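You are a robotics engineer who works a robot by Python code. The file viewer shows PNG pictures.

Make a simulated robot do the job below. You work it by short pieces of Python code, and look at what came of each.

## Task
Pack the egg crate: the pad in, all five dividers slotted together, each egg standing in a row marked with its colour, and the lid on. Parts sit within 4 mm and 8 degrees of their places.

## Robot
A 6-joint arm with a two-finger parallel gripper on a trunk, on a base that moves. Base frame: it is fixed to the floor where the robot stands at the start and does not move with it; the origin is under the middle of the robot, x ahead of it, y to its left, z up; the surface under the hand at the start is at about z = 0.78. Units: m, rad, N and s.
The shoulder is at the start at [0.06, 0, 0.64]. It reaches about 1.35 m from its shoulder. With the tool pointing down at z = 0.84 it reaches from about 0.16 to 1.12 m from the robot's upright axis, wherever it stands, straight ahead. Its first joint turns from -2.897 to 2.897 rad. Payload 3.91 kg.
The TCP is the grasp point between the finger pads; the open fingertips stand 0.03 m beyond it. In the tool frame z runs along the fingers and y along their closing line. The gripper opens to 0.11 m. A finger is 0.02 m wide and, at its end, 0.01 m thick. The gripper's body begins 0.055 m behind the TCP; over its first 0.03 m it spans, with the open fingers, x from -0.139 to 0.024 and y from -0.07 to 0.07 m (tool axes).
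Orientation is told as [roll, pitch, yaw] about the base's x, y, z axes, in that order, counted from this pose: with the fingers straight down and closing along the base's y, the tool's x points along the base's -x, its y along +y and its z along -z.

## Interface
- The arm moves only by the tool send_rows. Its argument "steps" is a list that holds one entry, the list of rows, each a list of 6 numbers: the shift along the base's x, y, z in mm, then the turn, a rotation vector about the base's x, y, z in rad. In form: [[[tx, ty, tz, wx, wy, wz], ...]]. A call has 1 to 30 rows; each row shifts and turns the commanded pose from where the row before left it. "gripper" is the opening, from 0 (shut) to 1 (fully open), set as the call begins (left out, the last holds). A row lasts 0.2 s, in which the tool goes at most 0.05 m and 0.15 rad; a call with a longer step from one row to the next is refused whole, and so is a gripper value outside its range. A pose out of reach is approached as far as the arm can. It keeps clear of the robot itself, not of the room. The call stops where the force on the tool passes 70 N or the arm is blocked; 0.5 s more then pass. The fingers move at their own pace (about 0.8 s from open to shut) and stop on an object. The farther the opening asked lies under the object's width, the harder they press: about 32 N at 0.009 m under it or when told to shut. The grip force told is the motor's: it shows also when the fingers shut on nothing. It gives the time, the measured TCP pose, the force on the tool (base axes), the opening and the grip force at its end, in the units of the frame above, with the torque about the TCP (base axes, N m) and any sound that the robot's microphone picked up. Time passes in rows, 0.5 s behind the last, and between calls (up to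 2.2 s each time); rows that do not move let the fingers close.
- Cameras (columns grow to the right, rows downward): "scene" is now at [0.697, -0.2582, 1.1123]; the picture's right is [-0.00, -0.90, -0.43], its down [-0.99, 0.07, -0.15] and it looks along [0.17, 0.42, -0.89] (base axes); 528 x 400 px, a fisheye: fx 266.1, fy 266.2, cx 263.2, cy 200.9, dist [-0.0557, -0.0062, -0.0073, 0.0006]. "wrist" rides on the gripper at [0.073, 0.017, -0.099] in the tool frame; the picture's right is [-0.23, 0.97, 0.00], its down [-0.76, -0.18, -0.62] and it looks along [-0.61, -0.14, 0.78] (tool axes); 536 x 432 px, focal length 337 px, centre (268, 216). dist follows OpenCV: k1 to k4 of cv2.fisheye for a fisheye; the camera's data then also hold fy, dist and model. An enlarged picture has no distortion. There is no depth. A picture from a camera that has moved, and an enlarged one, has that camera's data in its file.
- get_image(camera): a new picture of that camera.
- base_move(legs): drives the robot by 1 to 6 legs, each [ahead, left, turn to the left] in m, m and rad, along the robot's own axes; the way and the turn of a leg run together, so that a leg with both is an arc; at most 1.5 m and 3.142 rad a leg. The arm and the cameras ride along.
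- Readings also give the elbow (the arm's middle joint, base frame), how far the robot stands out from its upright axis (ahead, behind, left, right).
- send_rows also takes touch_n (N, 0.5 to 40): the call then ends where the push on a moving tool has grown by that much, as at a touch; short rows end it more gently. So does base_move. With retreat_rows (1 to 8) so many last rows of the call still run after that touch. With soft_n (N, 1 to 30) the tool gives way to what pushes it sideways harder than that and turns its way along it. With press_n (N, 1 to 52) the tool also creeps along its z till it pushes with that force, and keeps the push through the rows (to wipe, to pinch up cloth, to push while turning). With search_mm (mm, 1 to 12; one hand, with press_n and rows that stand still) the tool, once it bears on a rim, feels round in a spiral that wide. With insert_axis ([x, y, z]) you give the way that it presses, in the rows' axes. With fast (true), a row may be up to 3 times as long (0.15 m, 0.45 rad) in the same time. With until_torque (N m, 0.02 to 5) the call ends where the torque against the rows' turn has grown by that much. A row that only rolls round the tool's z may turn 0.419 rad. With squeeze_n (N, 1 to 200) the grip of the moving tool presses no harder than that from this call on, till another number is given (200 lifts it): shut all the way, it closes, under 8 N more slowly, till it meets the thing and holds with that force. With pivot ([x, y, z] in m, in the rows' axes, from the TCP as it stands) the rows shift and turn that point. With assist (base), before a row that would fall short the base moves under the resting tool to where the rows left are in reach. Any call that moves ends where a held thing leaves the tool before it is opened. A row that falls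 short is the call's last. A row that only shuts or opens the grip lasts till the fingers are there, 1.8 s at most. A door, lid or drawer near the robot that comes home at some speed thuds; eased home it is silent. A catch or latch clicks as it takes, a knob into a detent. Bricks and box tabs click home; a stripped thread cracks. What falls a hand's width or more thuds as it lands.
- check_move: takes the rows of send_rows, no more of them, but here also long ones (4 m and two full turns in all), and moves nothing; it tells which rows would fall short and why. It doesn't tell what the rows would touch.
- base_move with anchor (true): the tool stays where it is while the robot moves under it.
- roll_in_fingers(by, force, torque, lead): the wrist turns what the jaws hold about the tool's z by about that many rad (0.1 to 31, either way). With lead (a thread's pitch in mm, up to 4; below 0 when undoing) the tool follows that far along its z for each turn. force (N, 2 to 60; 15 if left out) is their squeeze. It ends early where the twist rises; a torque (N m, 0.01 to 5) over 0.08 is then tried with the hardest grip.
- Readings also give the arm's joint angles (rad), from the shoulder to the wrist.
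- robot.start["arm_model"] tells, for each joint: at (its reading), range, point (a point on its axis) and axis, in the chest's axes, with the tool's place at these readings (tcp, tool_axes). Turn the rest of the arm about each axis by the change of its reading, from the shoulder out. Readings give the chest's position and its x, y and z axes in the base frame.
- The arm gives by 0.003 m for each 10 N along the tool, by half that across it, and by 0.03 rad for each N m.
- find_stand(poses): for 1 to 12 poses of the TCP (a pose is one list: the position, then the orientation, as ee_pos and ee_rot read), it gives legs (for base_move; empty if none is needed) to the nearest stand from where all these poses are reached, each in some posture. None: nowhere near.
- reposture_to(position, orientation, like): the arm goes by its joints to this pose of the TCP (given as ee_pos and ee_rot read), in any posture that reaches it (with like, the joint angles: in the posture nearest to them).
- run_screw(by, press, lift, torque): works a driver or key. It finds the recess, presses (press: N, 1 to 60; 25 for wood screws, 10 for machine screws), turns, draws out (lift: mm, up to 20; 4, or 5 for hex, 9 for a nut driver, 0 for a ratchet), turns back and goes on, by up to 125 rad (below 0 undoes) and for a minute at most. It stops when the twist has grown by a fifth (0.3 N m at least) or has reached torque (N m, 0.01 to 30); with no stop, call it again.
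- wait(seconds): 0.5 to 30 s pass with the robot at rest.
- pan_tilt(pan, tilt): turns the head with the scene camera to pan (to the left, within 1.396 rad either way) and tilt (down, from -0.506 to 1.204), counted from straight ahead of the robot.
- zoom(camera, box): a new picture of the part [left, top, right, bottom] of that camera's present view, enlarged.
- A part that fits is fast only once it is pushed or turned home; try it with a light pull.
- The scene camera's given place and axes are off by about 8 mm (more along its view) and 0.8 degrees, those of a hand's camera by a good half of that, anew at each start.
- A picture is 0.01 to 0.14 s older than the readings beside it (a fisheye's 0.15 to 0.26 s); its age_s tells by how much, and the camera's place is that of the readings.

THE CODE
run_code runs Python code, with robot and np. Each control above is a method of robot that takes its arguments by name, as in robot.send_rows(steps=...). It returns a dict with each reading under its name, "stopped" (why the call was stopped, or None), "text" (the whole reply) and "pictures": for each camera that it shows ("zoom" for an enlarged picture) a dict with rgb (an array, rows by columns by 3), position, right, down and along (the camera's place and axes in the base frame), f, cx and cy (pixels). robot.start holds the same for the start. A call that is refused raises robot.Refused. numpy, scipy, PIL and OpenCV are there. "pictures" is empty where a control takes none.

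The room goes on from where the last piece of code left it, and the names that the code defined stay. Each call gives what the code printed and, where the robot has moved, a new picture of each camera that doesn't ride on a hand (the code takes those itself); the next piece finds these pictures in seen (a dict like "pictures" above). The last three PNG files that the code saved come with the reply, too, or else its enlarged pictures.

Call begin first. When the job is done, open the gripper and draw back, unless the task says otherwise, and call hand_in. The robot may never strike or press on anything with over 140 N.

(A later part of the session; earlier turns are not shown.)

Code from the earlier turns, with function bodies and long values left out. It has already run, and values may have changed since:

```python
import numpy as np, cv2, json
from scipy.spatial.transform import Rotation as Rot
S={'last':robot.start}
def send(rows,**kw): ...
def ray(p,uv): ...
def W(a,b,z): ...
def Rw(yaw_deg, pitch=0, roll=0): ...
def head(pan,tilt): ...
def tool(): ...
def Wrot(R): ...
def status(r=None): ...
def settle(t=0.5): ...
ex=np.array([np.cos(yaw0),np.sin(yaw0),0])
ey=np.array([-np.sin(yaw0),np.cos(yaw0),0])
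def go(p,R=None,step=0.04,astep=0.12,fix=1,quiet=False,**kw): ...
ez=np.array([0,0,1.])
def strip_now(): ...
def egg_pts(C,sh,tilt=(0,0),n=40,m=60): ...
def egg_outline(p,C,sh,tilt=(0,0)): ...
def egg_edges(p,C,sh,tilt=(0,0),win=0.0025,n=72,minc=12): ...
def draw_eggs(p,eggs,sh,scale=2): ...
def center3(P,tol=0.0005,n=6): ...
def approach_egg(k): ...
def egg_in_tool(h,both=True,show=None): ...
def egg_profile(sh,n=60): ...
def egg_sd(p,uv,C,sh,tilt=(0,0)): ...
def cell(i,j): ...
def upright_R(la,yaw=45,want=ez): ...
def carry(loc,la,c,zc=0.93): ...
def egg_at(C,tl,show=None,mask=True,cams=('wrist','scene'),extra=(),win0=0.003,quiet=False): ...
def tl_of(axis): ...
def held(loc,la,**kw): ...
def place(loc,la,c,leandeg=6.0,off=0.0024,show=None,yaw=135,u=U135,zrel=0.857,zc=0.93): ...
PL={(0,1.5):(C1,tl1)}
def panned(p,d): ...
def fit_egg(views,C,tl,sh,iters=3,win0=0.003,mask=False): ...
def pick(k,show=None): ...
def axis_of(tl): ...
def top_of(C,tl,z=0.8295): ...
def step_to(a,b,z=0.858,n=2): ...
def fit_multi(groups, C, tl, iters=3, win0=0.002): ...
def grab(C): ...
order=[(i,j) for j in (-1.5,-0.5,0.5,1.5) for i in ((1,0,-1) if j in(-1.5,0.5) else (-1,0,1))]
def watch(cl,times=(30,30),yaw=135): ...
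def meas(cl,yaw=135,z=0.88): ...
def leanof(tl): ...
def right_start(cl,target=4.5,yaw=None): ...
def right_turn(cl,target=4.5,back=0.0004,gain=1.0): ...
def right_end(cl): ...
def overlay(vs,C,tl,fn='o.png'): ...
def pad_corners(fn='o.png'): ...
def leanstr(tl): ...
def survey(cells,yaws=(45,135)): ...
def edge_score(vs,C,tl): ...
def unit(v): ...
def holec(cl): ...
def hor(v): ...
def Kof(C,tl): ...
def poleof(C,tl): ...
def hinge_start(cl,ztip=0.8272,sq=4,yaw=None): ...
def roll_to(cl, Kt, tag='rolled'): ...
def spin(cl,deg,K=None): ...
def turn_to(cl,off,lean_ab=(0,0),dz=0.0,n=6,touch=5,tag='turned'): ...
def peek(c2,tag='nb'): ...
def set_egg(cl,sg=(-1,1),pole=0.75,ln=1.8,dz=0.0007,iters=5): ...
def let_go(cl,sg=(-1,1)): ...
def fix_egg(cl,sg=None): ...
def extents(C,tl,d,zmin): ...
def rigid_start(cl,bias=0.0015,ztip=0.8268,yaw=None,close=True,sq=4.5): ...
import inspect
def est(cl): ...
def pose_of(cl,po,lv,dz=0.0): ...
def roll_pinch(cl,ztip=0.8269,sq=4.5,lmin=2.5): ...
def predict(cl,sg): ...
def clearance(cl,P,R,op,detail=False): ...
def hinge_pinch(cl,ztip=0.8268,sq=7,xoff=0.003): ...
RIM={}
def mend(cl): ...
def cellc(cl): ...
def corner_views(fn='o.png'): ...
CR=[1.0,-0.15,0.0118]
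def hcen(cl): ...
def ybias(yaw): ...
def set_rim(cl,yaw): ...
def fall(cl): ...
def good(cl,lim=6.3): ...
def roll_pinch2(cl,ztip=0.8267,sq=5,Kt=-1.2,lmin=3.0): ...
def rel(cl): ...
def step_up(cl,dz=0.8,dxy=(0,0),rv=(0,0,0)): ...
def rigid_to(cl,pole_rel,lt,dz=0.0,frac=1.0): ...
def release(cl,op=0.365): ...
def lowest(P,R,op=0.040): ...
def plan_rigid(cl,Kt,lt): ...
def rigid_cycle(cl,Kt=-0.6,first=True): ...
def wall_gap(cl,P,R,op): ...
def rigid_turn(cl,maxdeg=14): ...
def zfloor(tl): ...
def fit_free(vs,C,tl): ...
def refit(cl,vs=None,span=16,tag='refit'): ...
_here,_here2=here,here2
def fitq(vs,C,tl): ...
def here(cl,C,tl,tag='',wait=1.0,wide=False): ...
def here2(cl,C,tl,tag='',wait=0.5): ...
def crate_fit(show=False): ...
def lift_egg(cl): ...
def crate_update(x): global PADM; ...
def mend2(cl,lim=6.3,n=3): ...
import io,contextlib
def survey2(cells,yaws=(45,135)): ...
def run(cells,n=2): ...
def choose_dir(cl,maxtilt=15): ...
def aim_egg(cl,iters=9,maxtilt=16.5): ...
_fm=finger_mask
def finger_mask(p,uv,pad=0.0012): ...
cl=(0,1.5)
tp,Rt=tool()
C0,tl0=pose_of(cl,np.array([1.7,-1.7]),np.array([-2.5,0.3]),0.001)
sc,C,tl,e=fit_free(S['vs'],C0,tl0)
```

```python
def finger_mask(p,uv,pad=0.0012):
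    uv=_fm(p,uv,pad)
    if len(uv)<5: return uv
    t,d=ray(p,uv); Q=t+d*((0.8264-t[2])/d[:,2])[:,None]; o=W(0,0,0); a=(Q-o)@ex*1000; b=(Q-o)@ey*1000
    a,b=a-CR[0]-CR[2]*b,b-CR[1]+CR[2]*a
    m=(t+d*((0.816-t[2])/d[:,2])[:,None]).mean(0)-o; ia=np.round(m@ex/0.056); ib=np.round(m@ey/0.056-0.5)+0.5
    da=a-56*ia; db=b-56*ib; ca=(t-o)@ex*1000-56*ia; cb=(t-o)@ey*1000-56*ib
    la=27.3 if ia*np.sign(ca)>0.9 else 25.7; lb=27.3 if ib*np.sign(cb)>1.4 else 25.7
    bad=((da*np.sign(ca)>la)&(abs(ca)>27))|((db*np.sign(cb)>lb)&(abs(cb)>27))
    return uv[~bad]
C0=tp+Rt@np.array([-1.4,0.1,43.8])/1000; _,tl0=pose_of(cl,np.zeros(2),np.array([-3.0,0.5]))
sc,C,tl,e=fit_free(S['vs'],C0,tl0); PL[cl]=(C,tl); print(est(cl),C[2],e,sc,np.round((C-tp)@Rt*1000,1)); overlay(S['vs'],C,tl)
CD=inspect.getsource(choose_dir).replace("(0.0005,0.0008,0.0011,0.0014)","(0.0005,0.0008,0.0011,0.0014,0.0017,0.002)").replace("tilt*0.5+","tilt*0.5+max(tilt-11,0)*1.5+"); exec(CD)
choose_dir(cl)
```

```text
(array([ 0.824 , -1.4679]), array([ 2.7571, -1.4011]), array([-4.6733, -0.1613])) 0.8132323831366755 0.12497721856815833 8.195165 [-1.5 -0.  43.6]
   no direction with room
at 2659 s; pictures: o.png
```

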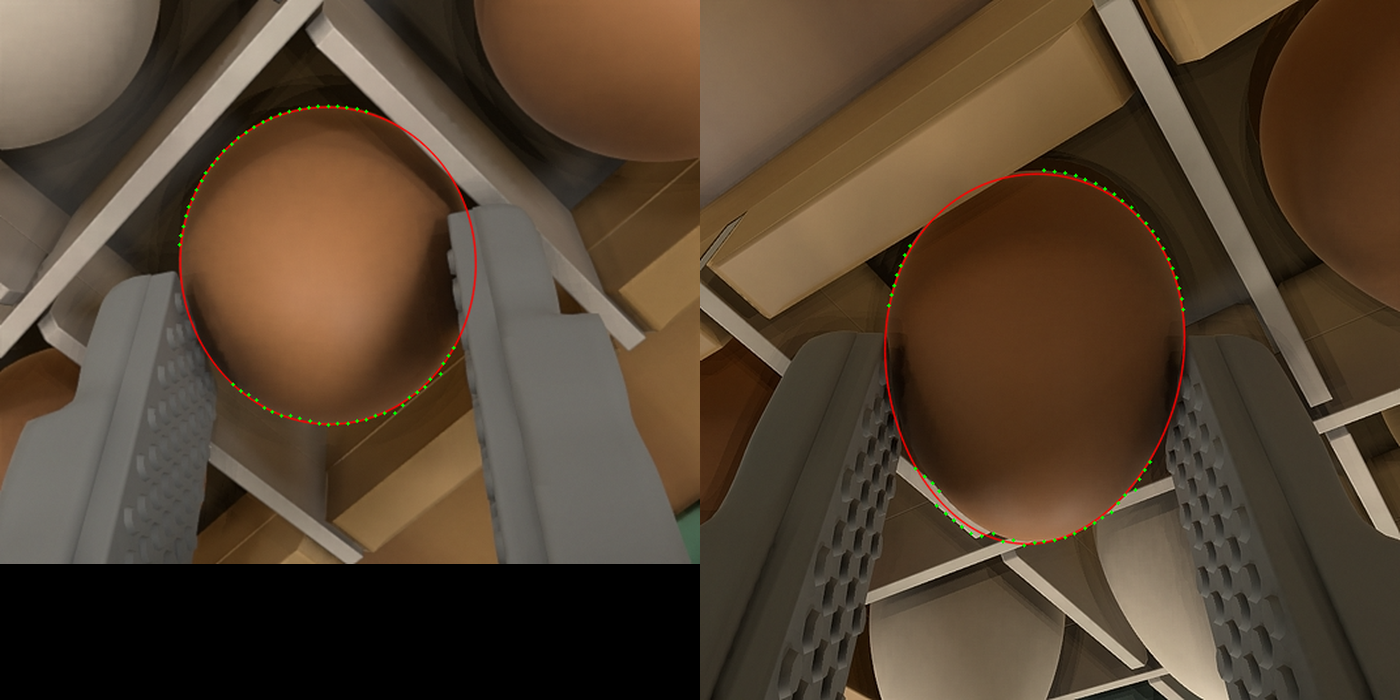

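```python
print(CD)
_,c_=RIM[cl]; C,tl=PL[cl]; tp,Rt=tool()
for t in (190,220,250,280):
    d=np.array([np.cos(np.radians(t)),np.sin(np.radians(t))])
    for dz in (0.0005,0.0011,0.002):
        C1,tl1=pose_of(cl,c_+0.85*d,2.8*d,dz-0.0002)
        Q=Rot.from_rotvec(np.cross(axis_of(tl),axis_of(tl1))).as_matrix(); P=C1+Q@(tp-C); R=Q@Rt
        print(t,dz,np.round(Wrot(R),1),round(wall_gap(cl,P,R,0.0405),2),round(lowest(P,R)*1000,1),clearance(cl,P,R,0.0405,True))
```

```text
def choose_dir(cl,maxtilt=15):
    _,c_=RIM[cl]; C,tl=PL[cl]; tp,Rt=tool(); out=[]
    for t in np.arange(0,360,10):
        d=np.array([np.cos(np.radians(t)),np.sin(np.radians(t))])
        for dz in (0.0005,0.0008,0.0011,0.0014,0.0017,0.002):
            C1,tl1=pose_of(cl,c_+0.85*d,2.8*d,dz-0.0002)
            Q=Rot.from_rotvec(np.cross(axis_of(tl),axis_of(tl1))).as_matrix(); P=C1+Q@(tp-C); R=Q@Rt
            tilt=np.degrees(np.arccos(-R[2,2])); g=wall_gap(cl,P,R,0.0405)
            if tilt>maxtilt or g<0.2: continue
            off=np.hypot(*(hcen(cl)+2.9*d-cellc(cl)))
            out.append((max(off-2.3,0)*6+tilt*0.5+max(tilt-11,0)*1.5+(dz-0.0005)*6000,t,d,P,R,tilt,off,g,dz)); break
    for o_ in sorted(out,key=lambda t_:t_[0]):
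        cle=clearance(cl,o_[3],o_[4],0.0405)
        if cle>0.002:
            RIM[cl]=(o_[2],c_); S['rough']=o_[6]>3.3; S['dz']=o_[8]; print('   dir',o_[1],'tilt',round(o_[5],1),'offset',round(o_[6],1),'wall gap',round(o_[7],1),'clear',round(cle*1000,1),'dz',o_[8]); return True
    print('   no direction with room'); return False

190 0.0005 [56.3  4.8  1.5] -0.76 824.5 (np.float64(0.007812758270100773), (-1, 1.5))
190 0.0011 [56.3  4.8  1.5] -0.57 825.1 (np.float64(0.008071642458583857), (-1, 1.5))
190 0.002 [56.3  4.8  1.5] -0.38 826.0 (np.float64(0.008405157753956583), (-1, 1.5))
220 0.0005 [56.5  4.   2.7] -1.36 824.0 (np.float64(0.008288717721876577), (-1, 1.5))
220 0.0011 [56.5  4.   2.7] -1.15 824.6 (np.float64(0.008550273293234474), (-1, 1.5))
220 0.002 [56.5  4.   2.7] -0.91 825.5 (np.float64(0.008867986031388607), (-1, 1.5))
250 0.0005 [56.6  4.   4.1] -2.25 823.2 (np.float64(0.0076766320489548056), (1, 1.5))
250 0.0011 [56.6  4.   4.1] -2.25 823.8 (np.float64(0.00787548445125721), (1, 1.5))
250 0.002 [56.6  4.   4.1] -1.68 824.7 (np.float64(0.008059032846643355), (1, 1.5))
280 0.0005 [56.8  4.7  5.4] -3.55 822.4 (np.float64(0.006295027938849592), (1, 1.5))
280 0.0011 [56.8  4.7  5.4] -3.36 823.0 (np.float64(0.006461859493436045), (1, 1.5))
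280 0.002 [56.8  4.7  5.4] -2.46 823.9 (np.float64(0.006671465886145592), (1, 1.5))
at 2659 s; pictures: none, as the robot has not moved
```

```python
HAND=[]
def hand_add(cl):
    tp,Rt=tool(); C,tl=PL[cl]; HAND.append(((C-tp)@Rt,axis_of(tl)@Rt))
def hand_pose(cl):
    tp,Rt=tool(); loc=np.median([h[0] for h in HAND],0); la=unit(np.median([h[1] for h in HAND],0)); return tp+Rt@loc,tl_of(Rt@la)
def look_held(cl,tag='moved'):
    settle(0.5); Cp,tlp=hand_pose(cl)
    with contextlib.redirect_stdout(io.StringIO()): C,tl=_here2(cl,Cp,tlp,tag,0)
    e,sc=fitq(S['vs'],C,tl); dev=np.degrees(np.linalg.norm(axis_of(tl)-axis_of(tlp))); dc=np.linalg.norm(C-Cp)*1000
    if e<0.125: PL[cl]=(C,tl); hand_add(cl)
    PL[cl]=hand_pose(cl); o,po,lv=est(cl); K,pr,_=rel(cl)
    print('  ',tag,'K',np.round(K,2),'pole',np.round(pr,2),'lean',np.round(lv,1),'z',round(PL[cl][0][2]*1000,1),'| fit',round(e,2),'dev',round(dev,1),round(dc,1),'w',S['r']['grip_width'])
    return not (e<0.125 and (dev>3.5 or dc>1.2)) and abs(S['r']['contact_force'][2])<3.5
def choose_dir(cl,maxtilt=14.5):
    _,c_=RIM[cl]; C,tl=PL[cl]; tp,Rt=tool(); out=[]; y0=Wrot(Rt)[0]; y0=(y0+90)%360-90
    for ps in (0,-15,15,-30,30,-45,45,-60,60,-80,80,-100,100):
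        if not -20<y0+ps<165: continue
        Z_=Rot.from_rotvec(ez*np.radians(ps)).as_matrix(); a0=Z_@axis_of(tl); h_=hor(a0); t0=np.degrees(np.arctan2(h_@ey,h_@ex)); c2=c_+ybias(y0+ps)-ybias(y0)
        for t in t0+np.arange(-60,61,15):
            d=np.array([np.cos(np.radians(t)),np.sin(np.radians(t))]); off=np.hypot(*(hcen(cl)+2.9*d-cellc(cl)))
            for dz in (0.0005,0.0008,0.0011,0.0014,0.0018):
                C1,tl1=pose_of(cl,c2+0.8*d,3.0*d,dz-0.0002)
                Q=Rot.from_rotvec(np.cross(a0,axis_of(tl1))).as_matrix()@Z_; P=C1+Q@(tp-C); R=Q@Rt
                tilt=np.degrees(np.arccos(-R[2,2]))
                if tilt>maxtilt: break
                g=wall_gap(cl,P,R,0.0405)
                if g<0.2: continue
                out.append((max(off-2.3,0)*6+tilt*0.5+abs(Wrot(R)[2])*0.5+(dz-0.0005)*6000+abs(ps)/30,t,d,P,R,tilt,off,g,dz,ps,c2)); break
    for o_ in sorted(out,key=lambda t_:t_[0])[:40]:
        cle=clearance(cl,o_[3],o_[4],0.0405); ps=o_[9]
        for q in np.arange(15,abs(ps)+1,15)*np.sign(ps):
            Z_=Rot.from_rotvec(ez*np.radians(q-ps)).as_matrix(); C1=W(0.056*cl[0]+c_[0]/1000,0.056*cl[1]+c_[1]/1000,0.815)
            cle=min(cle,clearance(cl,C1+Z_@(o_[3]+ez*0.002-C1),Z_@o_[4],0.035))
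        if cle>0.0025:
            RIM[cl]=(o_[2],c_); S['rough']=o_[6]>3.3; S['dz']=o_[8]; S['spin']=(ps,o_[10]); print('   dir',round(o_[1]%360),'spin',ps,'tilt',round(o_[5],1),'offset',round(o_[6],1),'wall gap',round(o_[7],1),'clear',round(cle*1000,1),'dz',o_[8]); return True
    print('   no direction with room'); return False
def aim_egg(cl,iters=9,maxtilt=16.5):
    d,c_=RIM[cl]; w0=S['r']['grip_width']; rough=S['rough']; dz=S['dz']; ps,c2=S['spin']
    def move(C1,a1,Z_=np.eye(3),n=5):
        C,tl=PL[cl]; tp,Rt=tool(); Q=Rot.from_rotvec(np.cross(Z_@axis_of(tl),a1)).as_matrix()@Z_; rv=Rot.from_matrix(Q).as_rotvec(); rows=[]; p=tp
        for i in range(1,n+1):
            q=C+(C1-C)*i/n+Rot.from_rotvec(rv*i/n).apply(tp-C); rows.append(list((q-p)*1000)+list(rv/n)); p=q
        return send(rows+[[0]*6]*2)
    if ps:
        Z_=Rot.from_rotvec(ez*np.radians(ps)).as_matrix(); d0=np.array([(Z_.T@(ex*d[0]+ey*d[1]))@v for v in (ex,ey)])
        C1,tl1=pose_of(cl,c_-1.2*d0,3.0*d0,dz+0.003); move(C1,axis_of(tl1),n=6)
        if not look_held(cl,'righted'): print('   did not follow'); status(); return False
        C1,tl1=pose_of(cl,c2-0.6*d,3.0*d,dz+0.003); move(C1,axis_of(tl1),Z_,n=int(abs(ps)/5)+2); c_=c2; RIM[cl]=(d,c_)
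        if not look_held(cl,'spun'): print('   did not follow'); status(); return False
    for i in range(iters+1):
        o,po,lv=est(cl); C,tl=PL[cl]; fl,mg,pc,an=fall(cl); ln=np.hypot(*lv); tp,Rt=tool(); g=wall_gap(cl,tp,Rt,0.0402)
        if ln>2.3 and an<30 and fl<(6 if rough else 4.8 if i<4 else 5.4) and mg>0.2 and pc<(1.5 if rough else 1.15 if i<4 else 1.3) and C[2]<0.8121+dz+(0.0004 if i<5 else 0.0007) and g>0:
            print('   ok, expect',round(fl,1),'margin',round(mg,2),'pole off',round(pc,2),'gap',round(g,1)); return True
        if i==iters: break
        if S['r']['grip_width']<w0-0.0018 or S['r']['grip_width']<0.029: print('   grip slipping'); return False
        if g<=0 and C[2]>0.8121+dz-0.0004: dz+=0.0003
        lt=lv if (2.5<ln<3.5 and an<20) else 3.0*d
        big=np.hypot(*(lt-lv))>2; u=lt/np.hypot(*lt)
        C1,tl1=pose_of(cl,c_+u*(1.88-21.2*np.radians(np.hypot(*lt))),lt,dz+0.0018 if big else dz); a1=axis_of(tl1)
        Q=Rot.from_rotvec(np.cross(axis_of(tl),a1)).as_matrix()
        if np.degrees(np.arccos(-(Q@Rt)[2,2]))>maxtilt: print('   tool would tilt too far'); return False
        if np.linalg.norm(a1-axis_of(tl))>0.004:
            if move(C1+ez*(0 if big else 0.001),a1,n=6 if big else 3)['stopped']: status(); return False
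        if not big:
            for k in range(10):
                e=C1-hand_pose(cl)[0]
                if np.hypot(*e[:2])<0.0003 and -0.0004<e[2]<0.0003: break
                e[2]=max(e[2],-0.0007)
                send([list(e*550)+[0,0,0],[0]*6,[0]*6])
        if not look_held(cl): print('   did not follow'); status(); return False
    return False
def mend2(cl,lim=6.3,n=3):
    for k in range(n):
        print('=====',cl); hinge_pinch(cl)
        o,po,lv=est(cl)
        if np.hypot(*(po+21.2*np.radians(lv)-RIM[cl][1]))>3.5: print('hole is not where expected'); release(cl); return False
        HAND.clear(); hand_add(cl)
        if not lift_egg(cl): print('not lifted'); release(cl); return False
        hand_add(cl)
        if np.linalg.norm(HAND[0][0]-HAND[1][0])>0.0007: HAND.pop(0)
        if not choose_dir(cl): return False
        if not aim_egg(cl): print('not aimed'); return False
        release(cl)
        if good(cl,lim): return True
    return False
tp,Rt=tool(); HAND.clear()
for lv_ in ([-3.3,-1.6],[-3.4,0.7],[-4.0,-0.2]):
    HAND.append((np.array([-1.55,0,44.0])/1000,axis_of(pose_of(cl,np.zeros(2),np.array(lv_))[1])@Rt))
PL[cl]=hand_pose(cl)
if choose_dir(cl) and aim_egg(cl): release(cl); print(good(cl))
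```

```text
dir 273 spin 60 tilt 4.0 offset 2.0 wall gap 4.5 clear 7.3 dz 0.0008
   righted K [ 0.16 -0.54] pole [1.06 0.  ] lean [-2.4 -1.5] z 816.4 | fit 0.13 dev 1.5 0.2 w 0.0349
   spun K [ 0.25 -0.47] pole [-0.22  0.64] lean [ 1.3 -3. ] z 816.3 | fit 0.12 dev 1.9 0.2 w 0.0349
   moved K [ 0.3  -2.06] pole [-0.1  -0.99] lean [ 1.1 -2.9] z 813.2 | fit 0.1 dev 1.4 0.4 w 0.0349
   ok, expect 3.7 margin 0.22 pole off 0.99 gap 4.7
   free (0, 1.5) off [ 3.5 -4.2] pole [ 1.7 -1.5] z 812.0 lean [ 4.3 -6.3] = 7.7 fit 0.06 score 8.2
False
at 2674 s; pictures: scene, o.png
```

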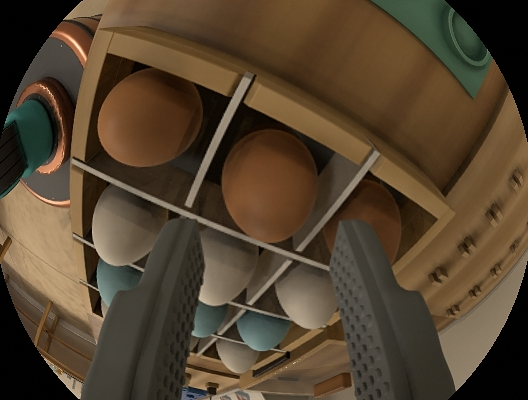

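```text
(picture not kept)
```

```python
SRC_A=inspect.getsource(aim_egg).replace("3.0*d","2.5*d").replace("2.5<ln<3.5","2.0<ln<3.0").replace("ln>2.3","ln>1.8").replace("1.15 if i<4 else 1.3","1.25 if i<4 else 1.35"); exec(SRC_A)
SRC_C=inspect.getsource(choose_dir).replace("c2+0.8*d,3.0*d","c2+0.95*d,2.5*d"); exec(SRC_C)
def runq(cells,n=3):
    buf=io.StringIO()
    try:
        with contextlib.redirect_stdout(buf): ok=run(cells,n)
    finally:
        L=buf.getvalue().split('\n'); S['log']=L
        for i,l in enumerate(L):
            if i>=len(L)-8 or any(k in l for k in ('=====','before','dir ','ok,','free','refit','skipped','STOP','not ','rides')) and 'rest K' not in l: print(l)
    return ok
runq([(1,1.5),(-1,1.5),(0,1.5)])
```

```text
===== (1, 1.5)
   before (1, 1.5) off [ 3.4 -4.5] pole [2.1 0.7] z 811.6 lean [  3.2 -12.6] = 13.2 fit 0.06 score 8.7
W [ 60.1  75.2 857.8] ypr [104.47   0.04  -0.14] F [ 0.2 -0.4  3.3] T [-0.   -0.02 -0.02] w 0.0326 ff 7.6 stop None 
   clamped (1, 1.5) off [ 3.  -4.4] pole [1.9 0.9] z 812.0 lean [  2.7 -12.8] = 13.2 fit 0.07 score 8.1
W [ 60.3  76.4 860.1] ypr [104.27   0.07  -0.06] F [-0.1  0.1  1.1] T [-0.01 -0.08 -0.01] w 0.0303 ff 6.4 stop None 
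   pinch rides up
not lifted
   free (1, 1.5) off [ 4.3 -4.2] pole [ 0.7 -0.2] z 812.0 lean [ 8.6 -9.8] = 13.1 fit 0.07 score 9.0
STOP at (1, 1.5)
at 2692 s; pictures: scene, o.png
```

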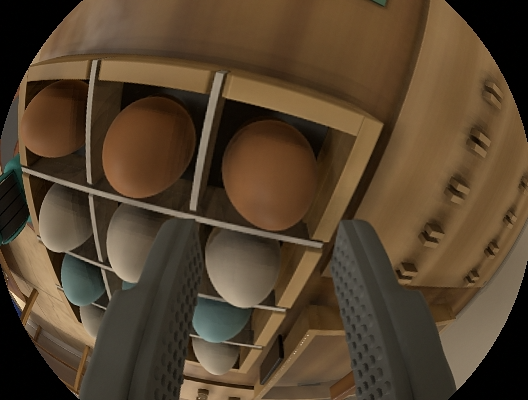

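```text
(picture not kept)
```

```python
def mend2(cl,lim=6.3,n=3):
    for k in range(n):
        print('=====',cl); hinge_pinch(cl)
        o,po,lv=est(cl)
        if np.hypot(*(po+21.2*np.radians(lv)-RIM[cl][1]))>3.5: print('hole is not where expected'); release(cl); return False
        if S['r']['contact_force'][2]>2.2 and tool()[0][2]>0.8572:
            print('   rides up on closing'); release(cl)
            if leanof(PL[cl][1])[0]>17: return False
            continue
        HAND.clear(); hand_add(cl)
        if not lift_egg(cl): print('not lifted'); release(cl); return False
        hand_add(cl)
        if np.linalg.norm(HAND[0][0]-HAND[1][0])>0.0007: HAND.pop(0)
        if not choose_dir(cl): return False
        if not aim_egg(cl): print('not aimed'); return False
        release(cl)
        if good(cl,lim): return True
    return False
runq([(1,1.5),(-1,1.5),(0,1.5)])
```

```text
===== (1, 1.5)
   before (1, 1.5) off [ 4.2 -4.5] pole [ 0.7 -0.5] z 812.0 lean [ 8.6 -9.6] = 13.0 fit 0.07 score 8.2
W [ 63.9  75.1 856.8] ypr [131.66   0.08   0.09] F [ 0.2 -0.1 -0.4] T [-0.    0.01  0.03] w 0.0428 ff 0.1 stop None 
W [ 64.2  74.9 858.1] ypr [131.64   0.05  -0.08] F [-0.5 -0.3  2.4] T [-0.01 -0.    0.  ] w 0.0316 ff 6.7 stop None 
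   clamped (1, 1.5) off [ 4.  -4.5] pole [-0.5  1.3] z 812.0 lean [ 11.  -14.1] = 18.1 fit 0.07 score 8.1
   rides up on closing
   free (1, 1.5) off [ 4.5 -4. ] pole [-1.5  0.1] z 811.2 lean [14.4 -9.9] = 17.8 fit 0.07 score 8.2
   refit (1, 1.5) off [ 4.5 -4. ] pole [-1.5  0.1] z 811.1 lean [14.4 -9.9] = 17.8 fit 0.07 score 8.1
STOP at (1, 1.5)
at 2708 s; pictures: scene, o.png
```

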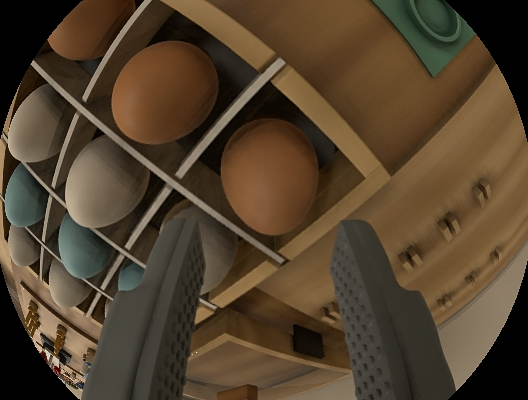

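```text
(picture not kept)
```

```python
cl=(1,1.5); roll_pinch2(cl,ztip=0.8266,sq=4.5,Kt=-1.0); print(rel(cl))
ok=rigid_turn(cl,10); print(ok,rel(cl)); overlay(S['vs'],*PL[cl])
```

```text
before (1, 1.5) off [ 4.9 -3.8] pole [-1.2  0.4] z 811.0 lean [ 14.6 -10.1] = 18.1 fit 0.06 score 10.0
   rest K [ 4.22 -3.35] centre [ 2.71 -1.45] r 2.43 aim dir [ 0.82 -0.57]
   aim lean [ 7.2 -5. ] = 8.8 yaw 55.4 open 52.5 clear 5.3 shift 0.0
W [ 58.6  82.1 856.6] ypr [55.59  0.11  0.11] F [ 0.2 -0.1 -0.7] T [0.01 0.   0.  ] w 0.0538 ff 0.0 stop None 
W [ 58.8  81.7 858.1] ypr [55.6  -0.04 -0.12] F [ 2.4 -0.3  2.1] T [-0.04 -0.11 -0.02] w 0.0347 ff 4.3 stop None 
   clamped (1, 1.5) off [ 0.8 -0.6] pole [-5.3  2.8] z 812.0 lean [14.7 -8.1] = 17.1 fit 0.08 score 7.9
(array([-2.5796,  1.2513]), array([-8.0305,  4.2592]), array([14.7318, -8.1293]))
W [ 59.3  82.1 858.5] ypr [55.53 -0.35 -3.34] F [0.1 0.4 2.5] T [0.01 0.11 0.01] w 0.034 ff 2.7 stop None 
   rigid (1, 1.5) off [ 2.6 -1.2] pole [-4.4  2. ] z 810.9 lean [17. -8.] = 19.1 fit 0.09 score 8.3 in tool [ 0.1  3.8 47.4] w 0.0338
      K [-0.88  0.6 ] pole [-7.18  3.54] gap 9
   did not follow
False (array([-0.8812,  0.5966]), array([-7.1798,  3.5385]), array([17.0228, -7.951 ]))
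at 2724 s; pictures: scene, o.png
```

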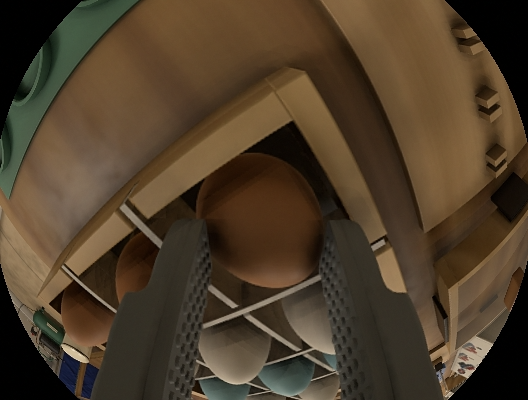

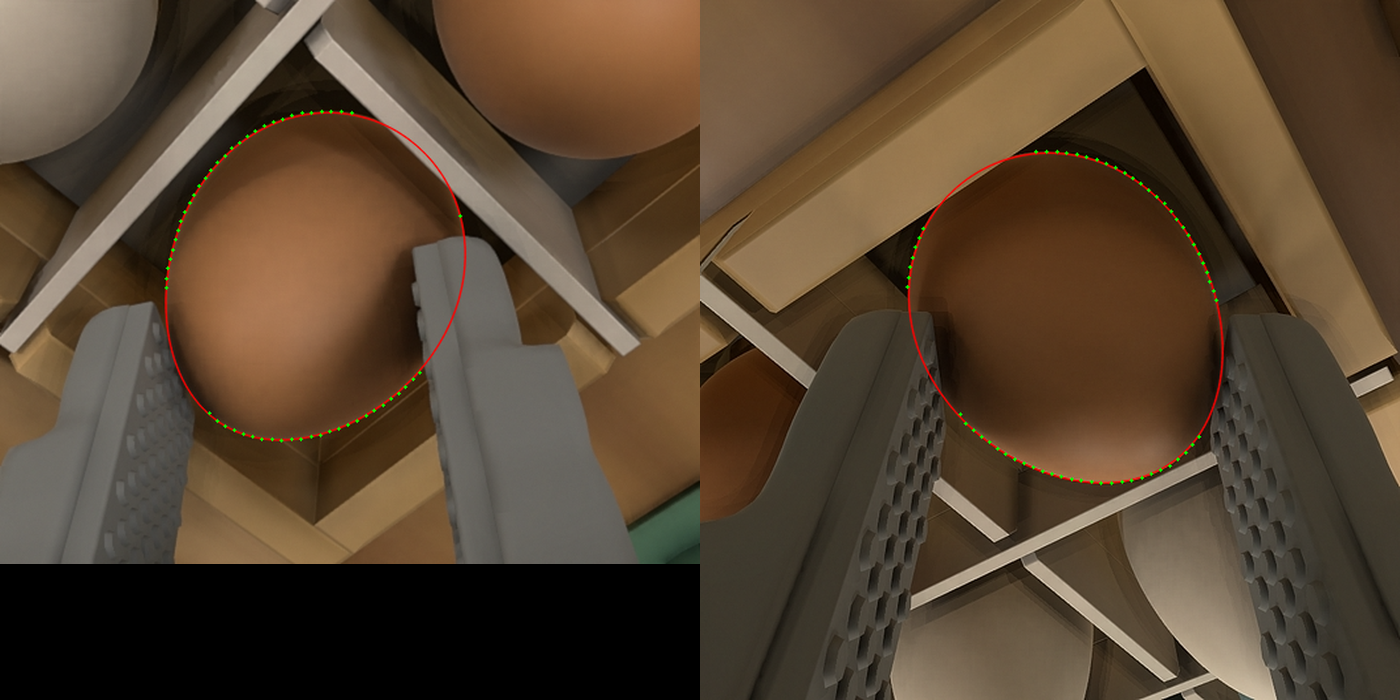

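```python
def reclamp(cl,ztip=0.8266,sq=5,op=0.0415):
    C,tl=PL[cl]; tp,Rt=tool(); yaw=Wrot(Rt)[0]; R=Rw(yaw); y_=R[:,1]; ln,w_=leanof(tl)
    p0,p1=extents(C,tl,y_,ztip+0.001); P=(p0+p1)/2+y_*0.0003; P[2]=ztip+0.030
    send([[0]*6]*4,gripper=op/0.11)
    go(P+ez*0.0015,R,step=0.0015,astep=0.02,fix=0,quiet=True)
    for i in range(14):
        p0_,_=tool(); e=P-p0_
        if np.hypot(*e[:2])<0.0006 and -0.0003<e[2]<0.0003: break
        send([list(e*600)+[0,0,0],[0]*6],touch_n=2)
    status(); PL[cl]=here(cl,C,tl,'caged',0.5); C,tl=PL[cl]
    send([[0]*6]*9,gripper=0,squeeze_n=sq); status()
    PL[cl]=here2(cl,C,tl,'clamped',0.5); print(rel(cl))
reclamp(cl); overlay(S['vs'],*PL[cl])
```

```text
W [ 60.9  81.9 856.7] ypr [55.55 -0.13 -0.15] F [-0.1 -0.2 -0.6] T [-0.01 -0.01  0.02] w 0.0419 ff 0.0 stop None 
   caged (1, 1.5) off [ 3.9 -2.4] pole [-4.5  2.3] z 810.8 lean [ 20.4 -11.3] = 24.0 fit 0.08 score 8.6
W [ 62.   82.  856.5] ypr [55.55  0.06  0.01] F [ 0.5 -0.3  0.6] T [0.02 0.01 0.03] w 0.0349 ff 6.2 stop None 
   clamped (1, 1.5) off [ 2.2 -1.4] pole [-5.6  2.4] z 810.8 lean [18.6 -9.2] = 21.3 fit 0.09 score 8.2 in tool [ 1.6  3.5 45.7] w 0.0349
(array([-1.4051,  0.5028]), array([-8.3031,  3.9174]), array([18.6427, -9.2284]))
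at 2734 s; pictures: scene, o.png
```

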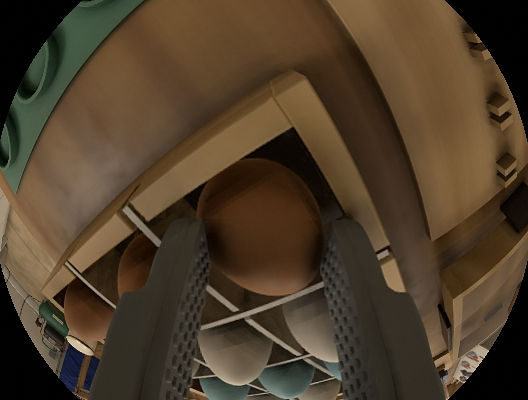

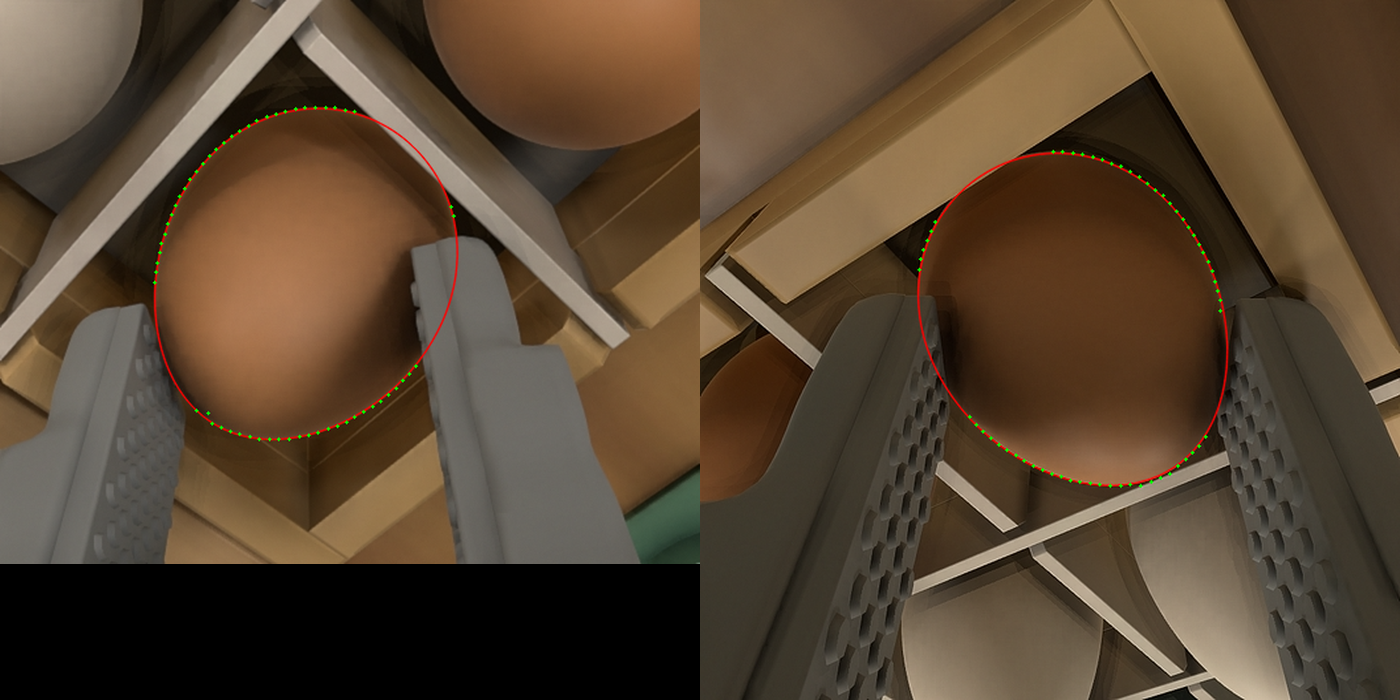

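```python
ok=rigid_turn(cl,15); print(ok,rel(cl)); overlay(S['vs'],*PL[cl])
```

```text
W [ 60.5  82.7 857.1] ypr [55.51 -0.62 -3.39] F [-0.8  0.7  1.7] T [ 0.07  0.02 -0.01] w 0.0349 ff 6.2 stop None 
   rigid (1, 1.5) off [ 3.2 -1.9] pole [-3.2  1.1] z 811.1 lean [15.6 -7.4] = 17.5 fit 0.1 score 8.3 in tool [ 1.7  3.5 45.8] w 0.0349
      K [-0.2  -0.12] pole [-5.96  2.63] gap 0.2
   no room to turn further
True (array([-0.1965, -0.1225]), array([-5.9574,  2.633 ]), array([15.5697, -7.4472]))
at 2736 s; pictures: scene, o.png
```

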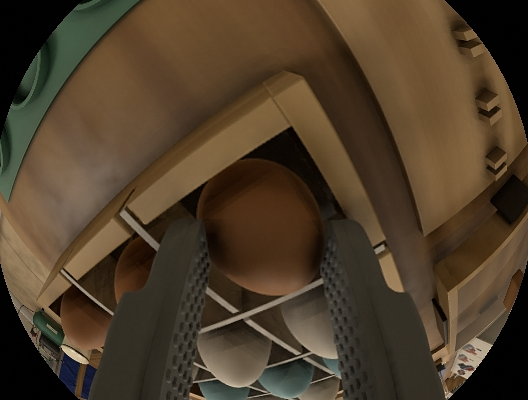

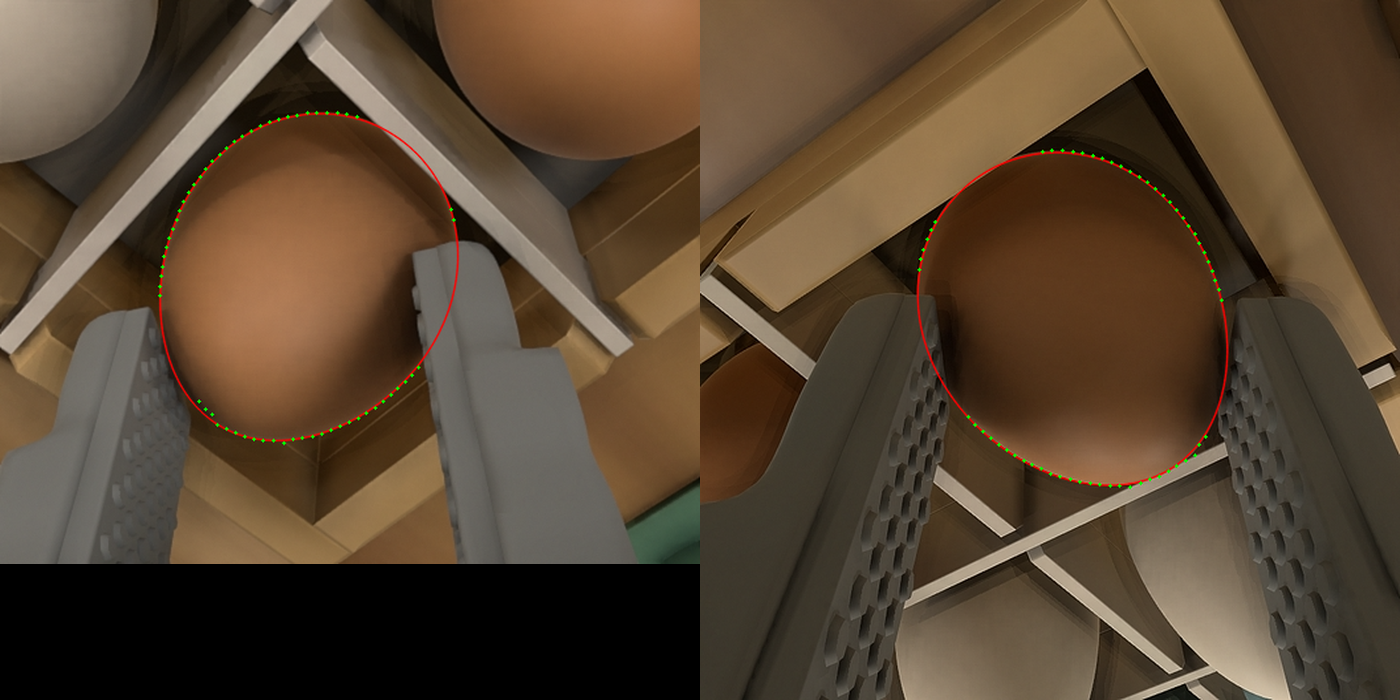

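```python
def rigid_turn2(cl,steps=3,maxst=5,extra=0.0040):
    for k in range(steps):
        K,po,lv=rel(cl); ln=np.hypot(*lv); C,tl=PL[cl]; tp,Rt=tool(); c_=RIM[cl][1]; w=S['r']['grip_width']; best=None
        if ln<4 or w<0.0295: return True
        for st in np.arange(min(maxst,ln-3),1.4,-0.75):
            for ps in (0,-4,4,-8,8,-12,12,-16,16):
                t=np.radians(ps); u=np.array([[np.cos(t),-np.sin(t)],[np.sin(t),np.cos(t)]])@lv/ln; lt=u*(ln-st); Z_=Rot.from_rotvec(ez*t).as_matrix()
                for kk in (0.7,1.3):
                    C1,tl1=pose_of(cl,c_+kk*u-21.2*np.radians(lt),lt); C1[2]=C[2]+0.0008*st/15+0.0002
                    Q=Rot.from_rotvec(np.cross(Z_@axis_of(tl),axis_of(tl1))).as_matrix()@Z_; P=C1+Q@(tp-C); g=wall_gap(cl,P,Q@Rt,w+extra)
                    if g>0.2 and clearance(cl,P,Q@Rt,w+extra)>0.002 and (best is None or min(g,1.5)-abs(ps)*0.03-kk*0.3>best[0]): best=(min(g,1.5)-abs(ps)*0.03-kk*0.3,P,Q,C1,tl1,lt,st,ps,g)
            if best: break
        if not best: print('   no room'); return True
        _,P,Q,C1,tl1,lt,st,ps,g=best; rv=Rot.from_matrix(Q).as_rotvec(); n=5
        send([list((P-tp)*1000/n)+list(rv/n)]*n+[[0]*6]*2); status()
        PL[cl]=here2(cl,C1,tl1,'rigid',0.5); K,po,l2=rel(cl); print('      K',np.round(K,2),'pole',np.round(po,2),'step',round(st,1),'spin',ps,'gap',round(g,1))
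        if np.hypot(*(l2-lt))>3.8 or abs(S['r']['contact_force'][2])>4.5: print('   did not follow'); return False
    return True
ok=rigid_turn2(cl); print(ok,rel(cl)); overlay(S['vs'],*PL[cl])
```

```text
W [ 58.6  84.2 857.9] ypr [47.44 -1.37 -8.54] F [ 0.8 -0.1  0.2] T [-0.04 -0.04  0.02] w 0.0346 ff 5.6 stop None 
   rigid (1, 1.5) off [ 4.5 -2.9] pole [ 0.2 -0.5] z 811.8 lean [10.4 -5.8] = 12.0 fit 0.05 score 7.9 in tool [ 2.   3.2 46.1] w 0.0346
      K [ 1.26 -1.13] pole [-2.59  1.03] step 5.0 spin -8 gap 0.5
   no room
True (array([ 1.2616, -1.1344]), array([-2.5937,  1.0281]), array([10.4194, -5.8444]))
at 2738 s; pictures: scene, o.png
```

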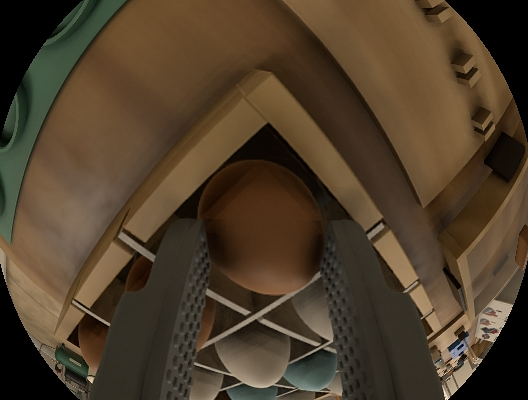

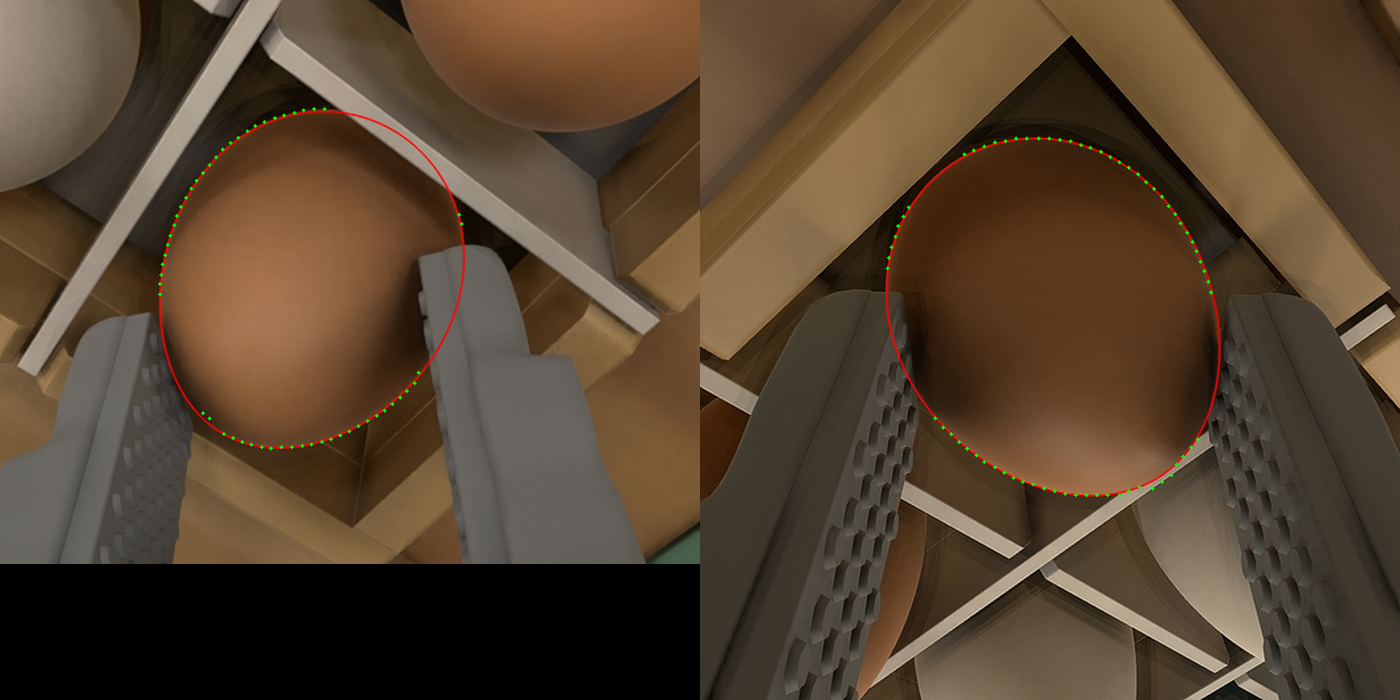

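```python
K,po,lv=rel(cl); u=lv/np.hypot(*lv)
step_up(cl,1.5,-u*0.9)
tp,Rt=tool(); print(wall_gap(cl,tp,Rt,S['r']['grip_width']),wall_gap(cl,tp,Rt,S['r']['grip_width']+0.004),lowest(tp,Rt)); overlay(S['vs'],*PL[cl])
```

```text
W [ 57.5  84.9 858.7] ypr [47.47 -1.34 -8.44] F [ 0.  -0.3 -0.1] T [ 0.   -0.01  0.02] w 0.0346 ff 6.0 stop None 
   step (1, 1.5) off [ 3.4 -2.2] pole [-0.9  0.3] z 812.6 lean [10.5 -5.9] = 12.2 fit 0.05 score 7.9 in tool [ 2.   3.3 46.1] w 0.0346
      K [ 0.2  -0.41] pole [-3.69  1.78]
1.445293288127985 0.10297432053540945 0.8243863706999828
at 2740 s; pictures: scene, o.png
```

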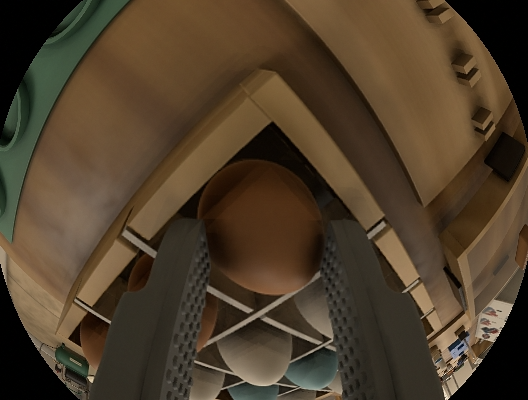

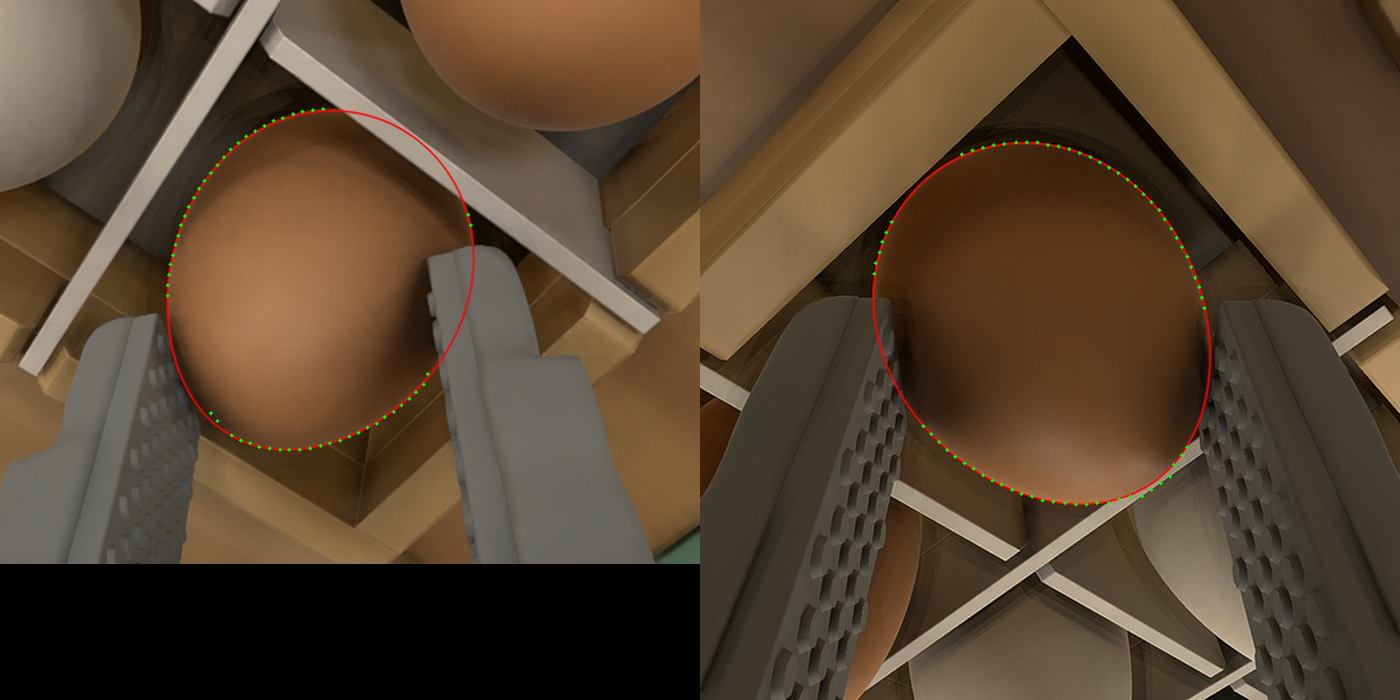

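```python
def best_partial(cl,ang=-45,op=0.0392):
    C,tl=PL[cl]; tp,Rt=tool(); c_=RIM[cl][1]
    for ln in np.arange(2.5,14,0.5):
        out=[]
        for an in (0,-8,8):
            u=np.array([np.cos(np.radians(ang+an)),np.sin(np.radians(ang+an))])
            for ps in (0,-3,3,-6,6):
                Z_=Rot.from_rotvec(ez*np.radians(ps)).as_matrix(); C1,tl1=pose_of(cl,c_+(1.85-21.2*np.radians(ln))*u,ln*u,0.0005)
                Q=Rot.from_rotvec(np.cross(Z_@axis_of(tl),axis_of(tl1))).as_matrix()@Z_; P=C1+Q@(tp-C); g=wall_gap(cl,P,Q@Rt,op)
                if g>0.35 and clearance(cl,P,Q@Rt,op)>0.002: out.append((g,ln,an,ps,P,Q,C1,tl1,u))
        if out: return max(out,key=lambda t_:t_[0])
def do_partial(cl,ang):
    g,ln,an,ps,P,Q,C1,tl1,u=best_partial(cl,ang); print('partial: lean',ln,'ang',ang+an,'spin',ps,'gap',round(g,2)); RIM[cl]=(u,RIM[cl][1])
    tp,Rt=tool(); rv=Rot.from_matrix(Q).as_rotvec(); n=5
    send([list((P+ez*0.0008-tp)*1000/n)+list(rv/n)]*n+[[0]*6]*2)
    for k in range(10):
        e=C1-hand_pose(cl)[0]
        if np.hypot(*e[:2])<0.0003 and -0.0004<e[2]<0.0003: break
        e[2]=max(e[2],-0.0007); send([list(e*550)+[0,0,0],[0]*6,[0]*6])
    status(); ok=look_held(cl); tp,Rt=tool(); g=wall_gap(cl,tp,Rt,0.0392); print('gap',g); return ok and g>0
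HAND.clear(); hand_add(cl)
if do_partial(cl,-45): release(cl,0.355)
```

```text
partial: lean 10.0 ang -53 spin -3 gap 0.42
W [ 54.7  82.8 858.8] ypr [ 43.86  -5.65 -10.63] F [0.1 0.4 0. ] T [-0.03 -0.   -0.01] w 0.0346 ff 5.9 stop None 
   moved K [ 1.2  -1.32] pole [-0.87  1.67] lean [ 5.6 -8.1] z 813.0 | fit 0.05 dev 0.4 0.1 w 0.0346
gap 0.3551907996535846
   free (1, 1.5) off [ 2.6 -1.9] pole [-0.5  3.4] z 812.0 lean [  7.5 -12.8] = 15.0 fit 0.03 score 9.4
at 2747 s; pictures: scene, o.png
```

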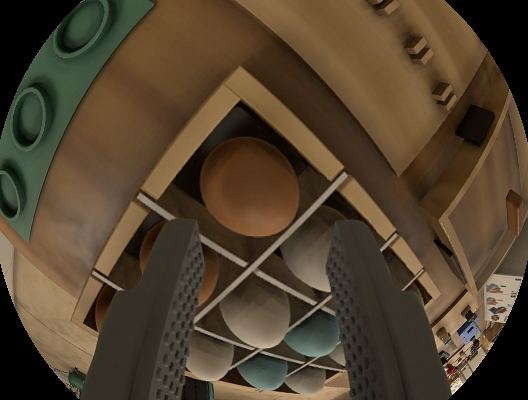

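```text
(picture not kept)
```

```python
x=crate_fit(); keep=PL[(1,1.5)]; crate_update(x); PL[(1,1.5)]=keep; head(0,0.54); GV=survey2(order)
```

```text
crate [ 2.2311 -0.5424 -0.006 ] size 0.12 n 42 res 0.15
(-1, -1.5) lean [  6.6 -11.2] = 13.1 | in crate [ 1.5 -2.7] = 3.1 | K [ 1.4 -2.4] 2.74 fit 0.05
(-1, -0.5) lean [ 8.2 -4. ] = 9.2 | in crate [ 2.7 -1.2] = 3.0 | K [ 2.5 -1.7] 3.05 fit 0.06
(-1, 0.5) lean [ 1.8 -7.4] = 7.6 | in crate [-0.2 -2.6] = 2.7 | K [ 0.6 -2.7] 2.8 fit 0.07
(-1, 1.5) lean [-7.8  9.6] = 12.5 | in crate [-3.5  4.2] = 5.5 | K [-1.4  2. ] 2.43 fit 0.08
(0, -1.5) lean [  5.7 -10.3] = 11.9 | in crate [ 1.4 -2.3] = 2.7 | K [ 1.4 -2.1] 2.57 fit 0.06
(0, -0.5) lean [13.6  4. ] = 14.3 | in crate [2.8 2.1] = 3.5 | K [2.  0.4] 2.02 fit 0.06
(0, 0.5) lean [  1.6 -10.5] = 10.7 | in crate [-0.8 -2.9] = 3.0 | K [ 0.  -2.8] 2.76 fit 0.06
(0, 1.5) lean [ 9.1 -8.4] = 12.5 | in crate [ 1.8 -2.2] = 2.8 | K [ 1.7 -2.3] 2.89 fit 0.06
(1, -1.5) lean [12.5 -9.4] = 15.9 | in crate [ 2.3 -1.6] = 2.8 | K [ 1.4 -1.7] 2.22 fit 0.06
(1, -0.5) lean [-9.9 11.4] = 15.3 | in crate [-3.3  4. ] = 5.1 | K [-1.2  1.3] 1.72 fit 0.08
(1, 0.5) lean [  1.8 -13.1] = 13.4 | in crate [-0.7 -3. ] = 3.1 | K [ 0.  -2.6] 2.63 fit 0.06
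(1, 1.5) lean [  7.7 -12.6] = 14.9 | in crate [ 1.4 -2.8] = 3.1 | K [ 1.6 -2.5] 2.91 fit 0.06
at 2814 s; pictures: scene, o.png
```

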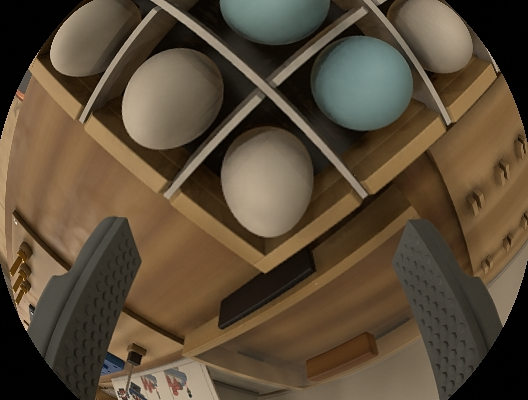

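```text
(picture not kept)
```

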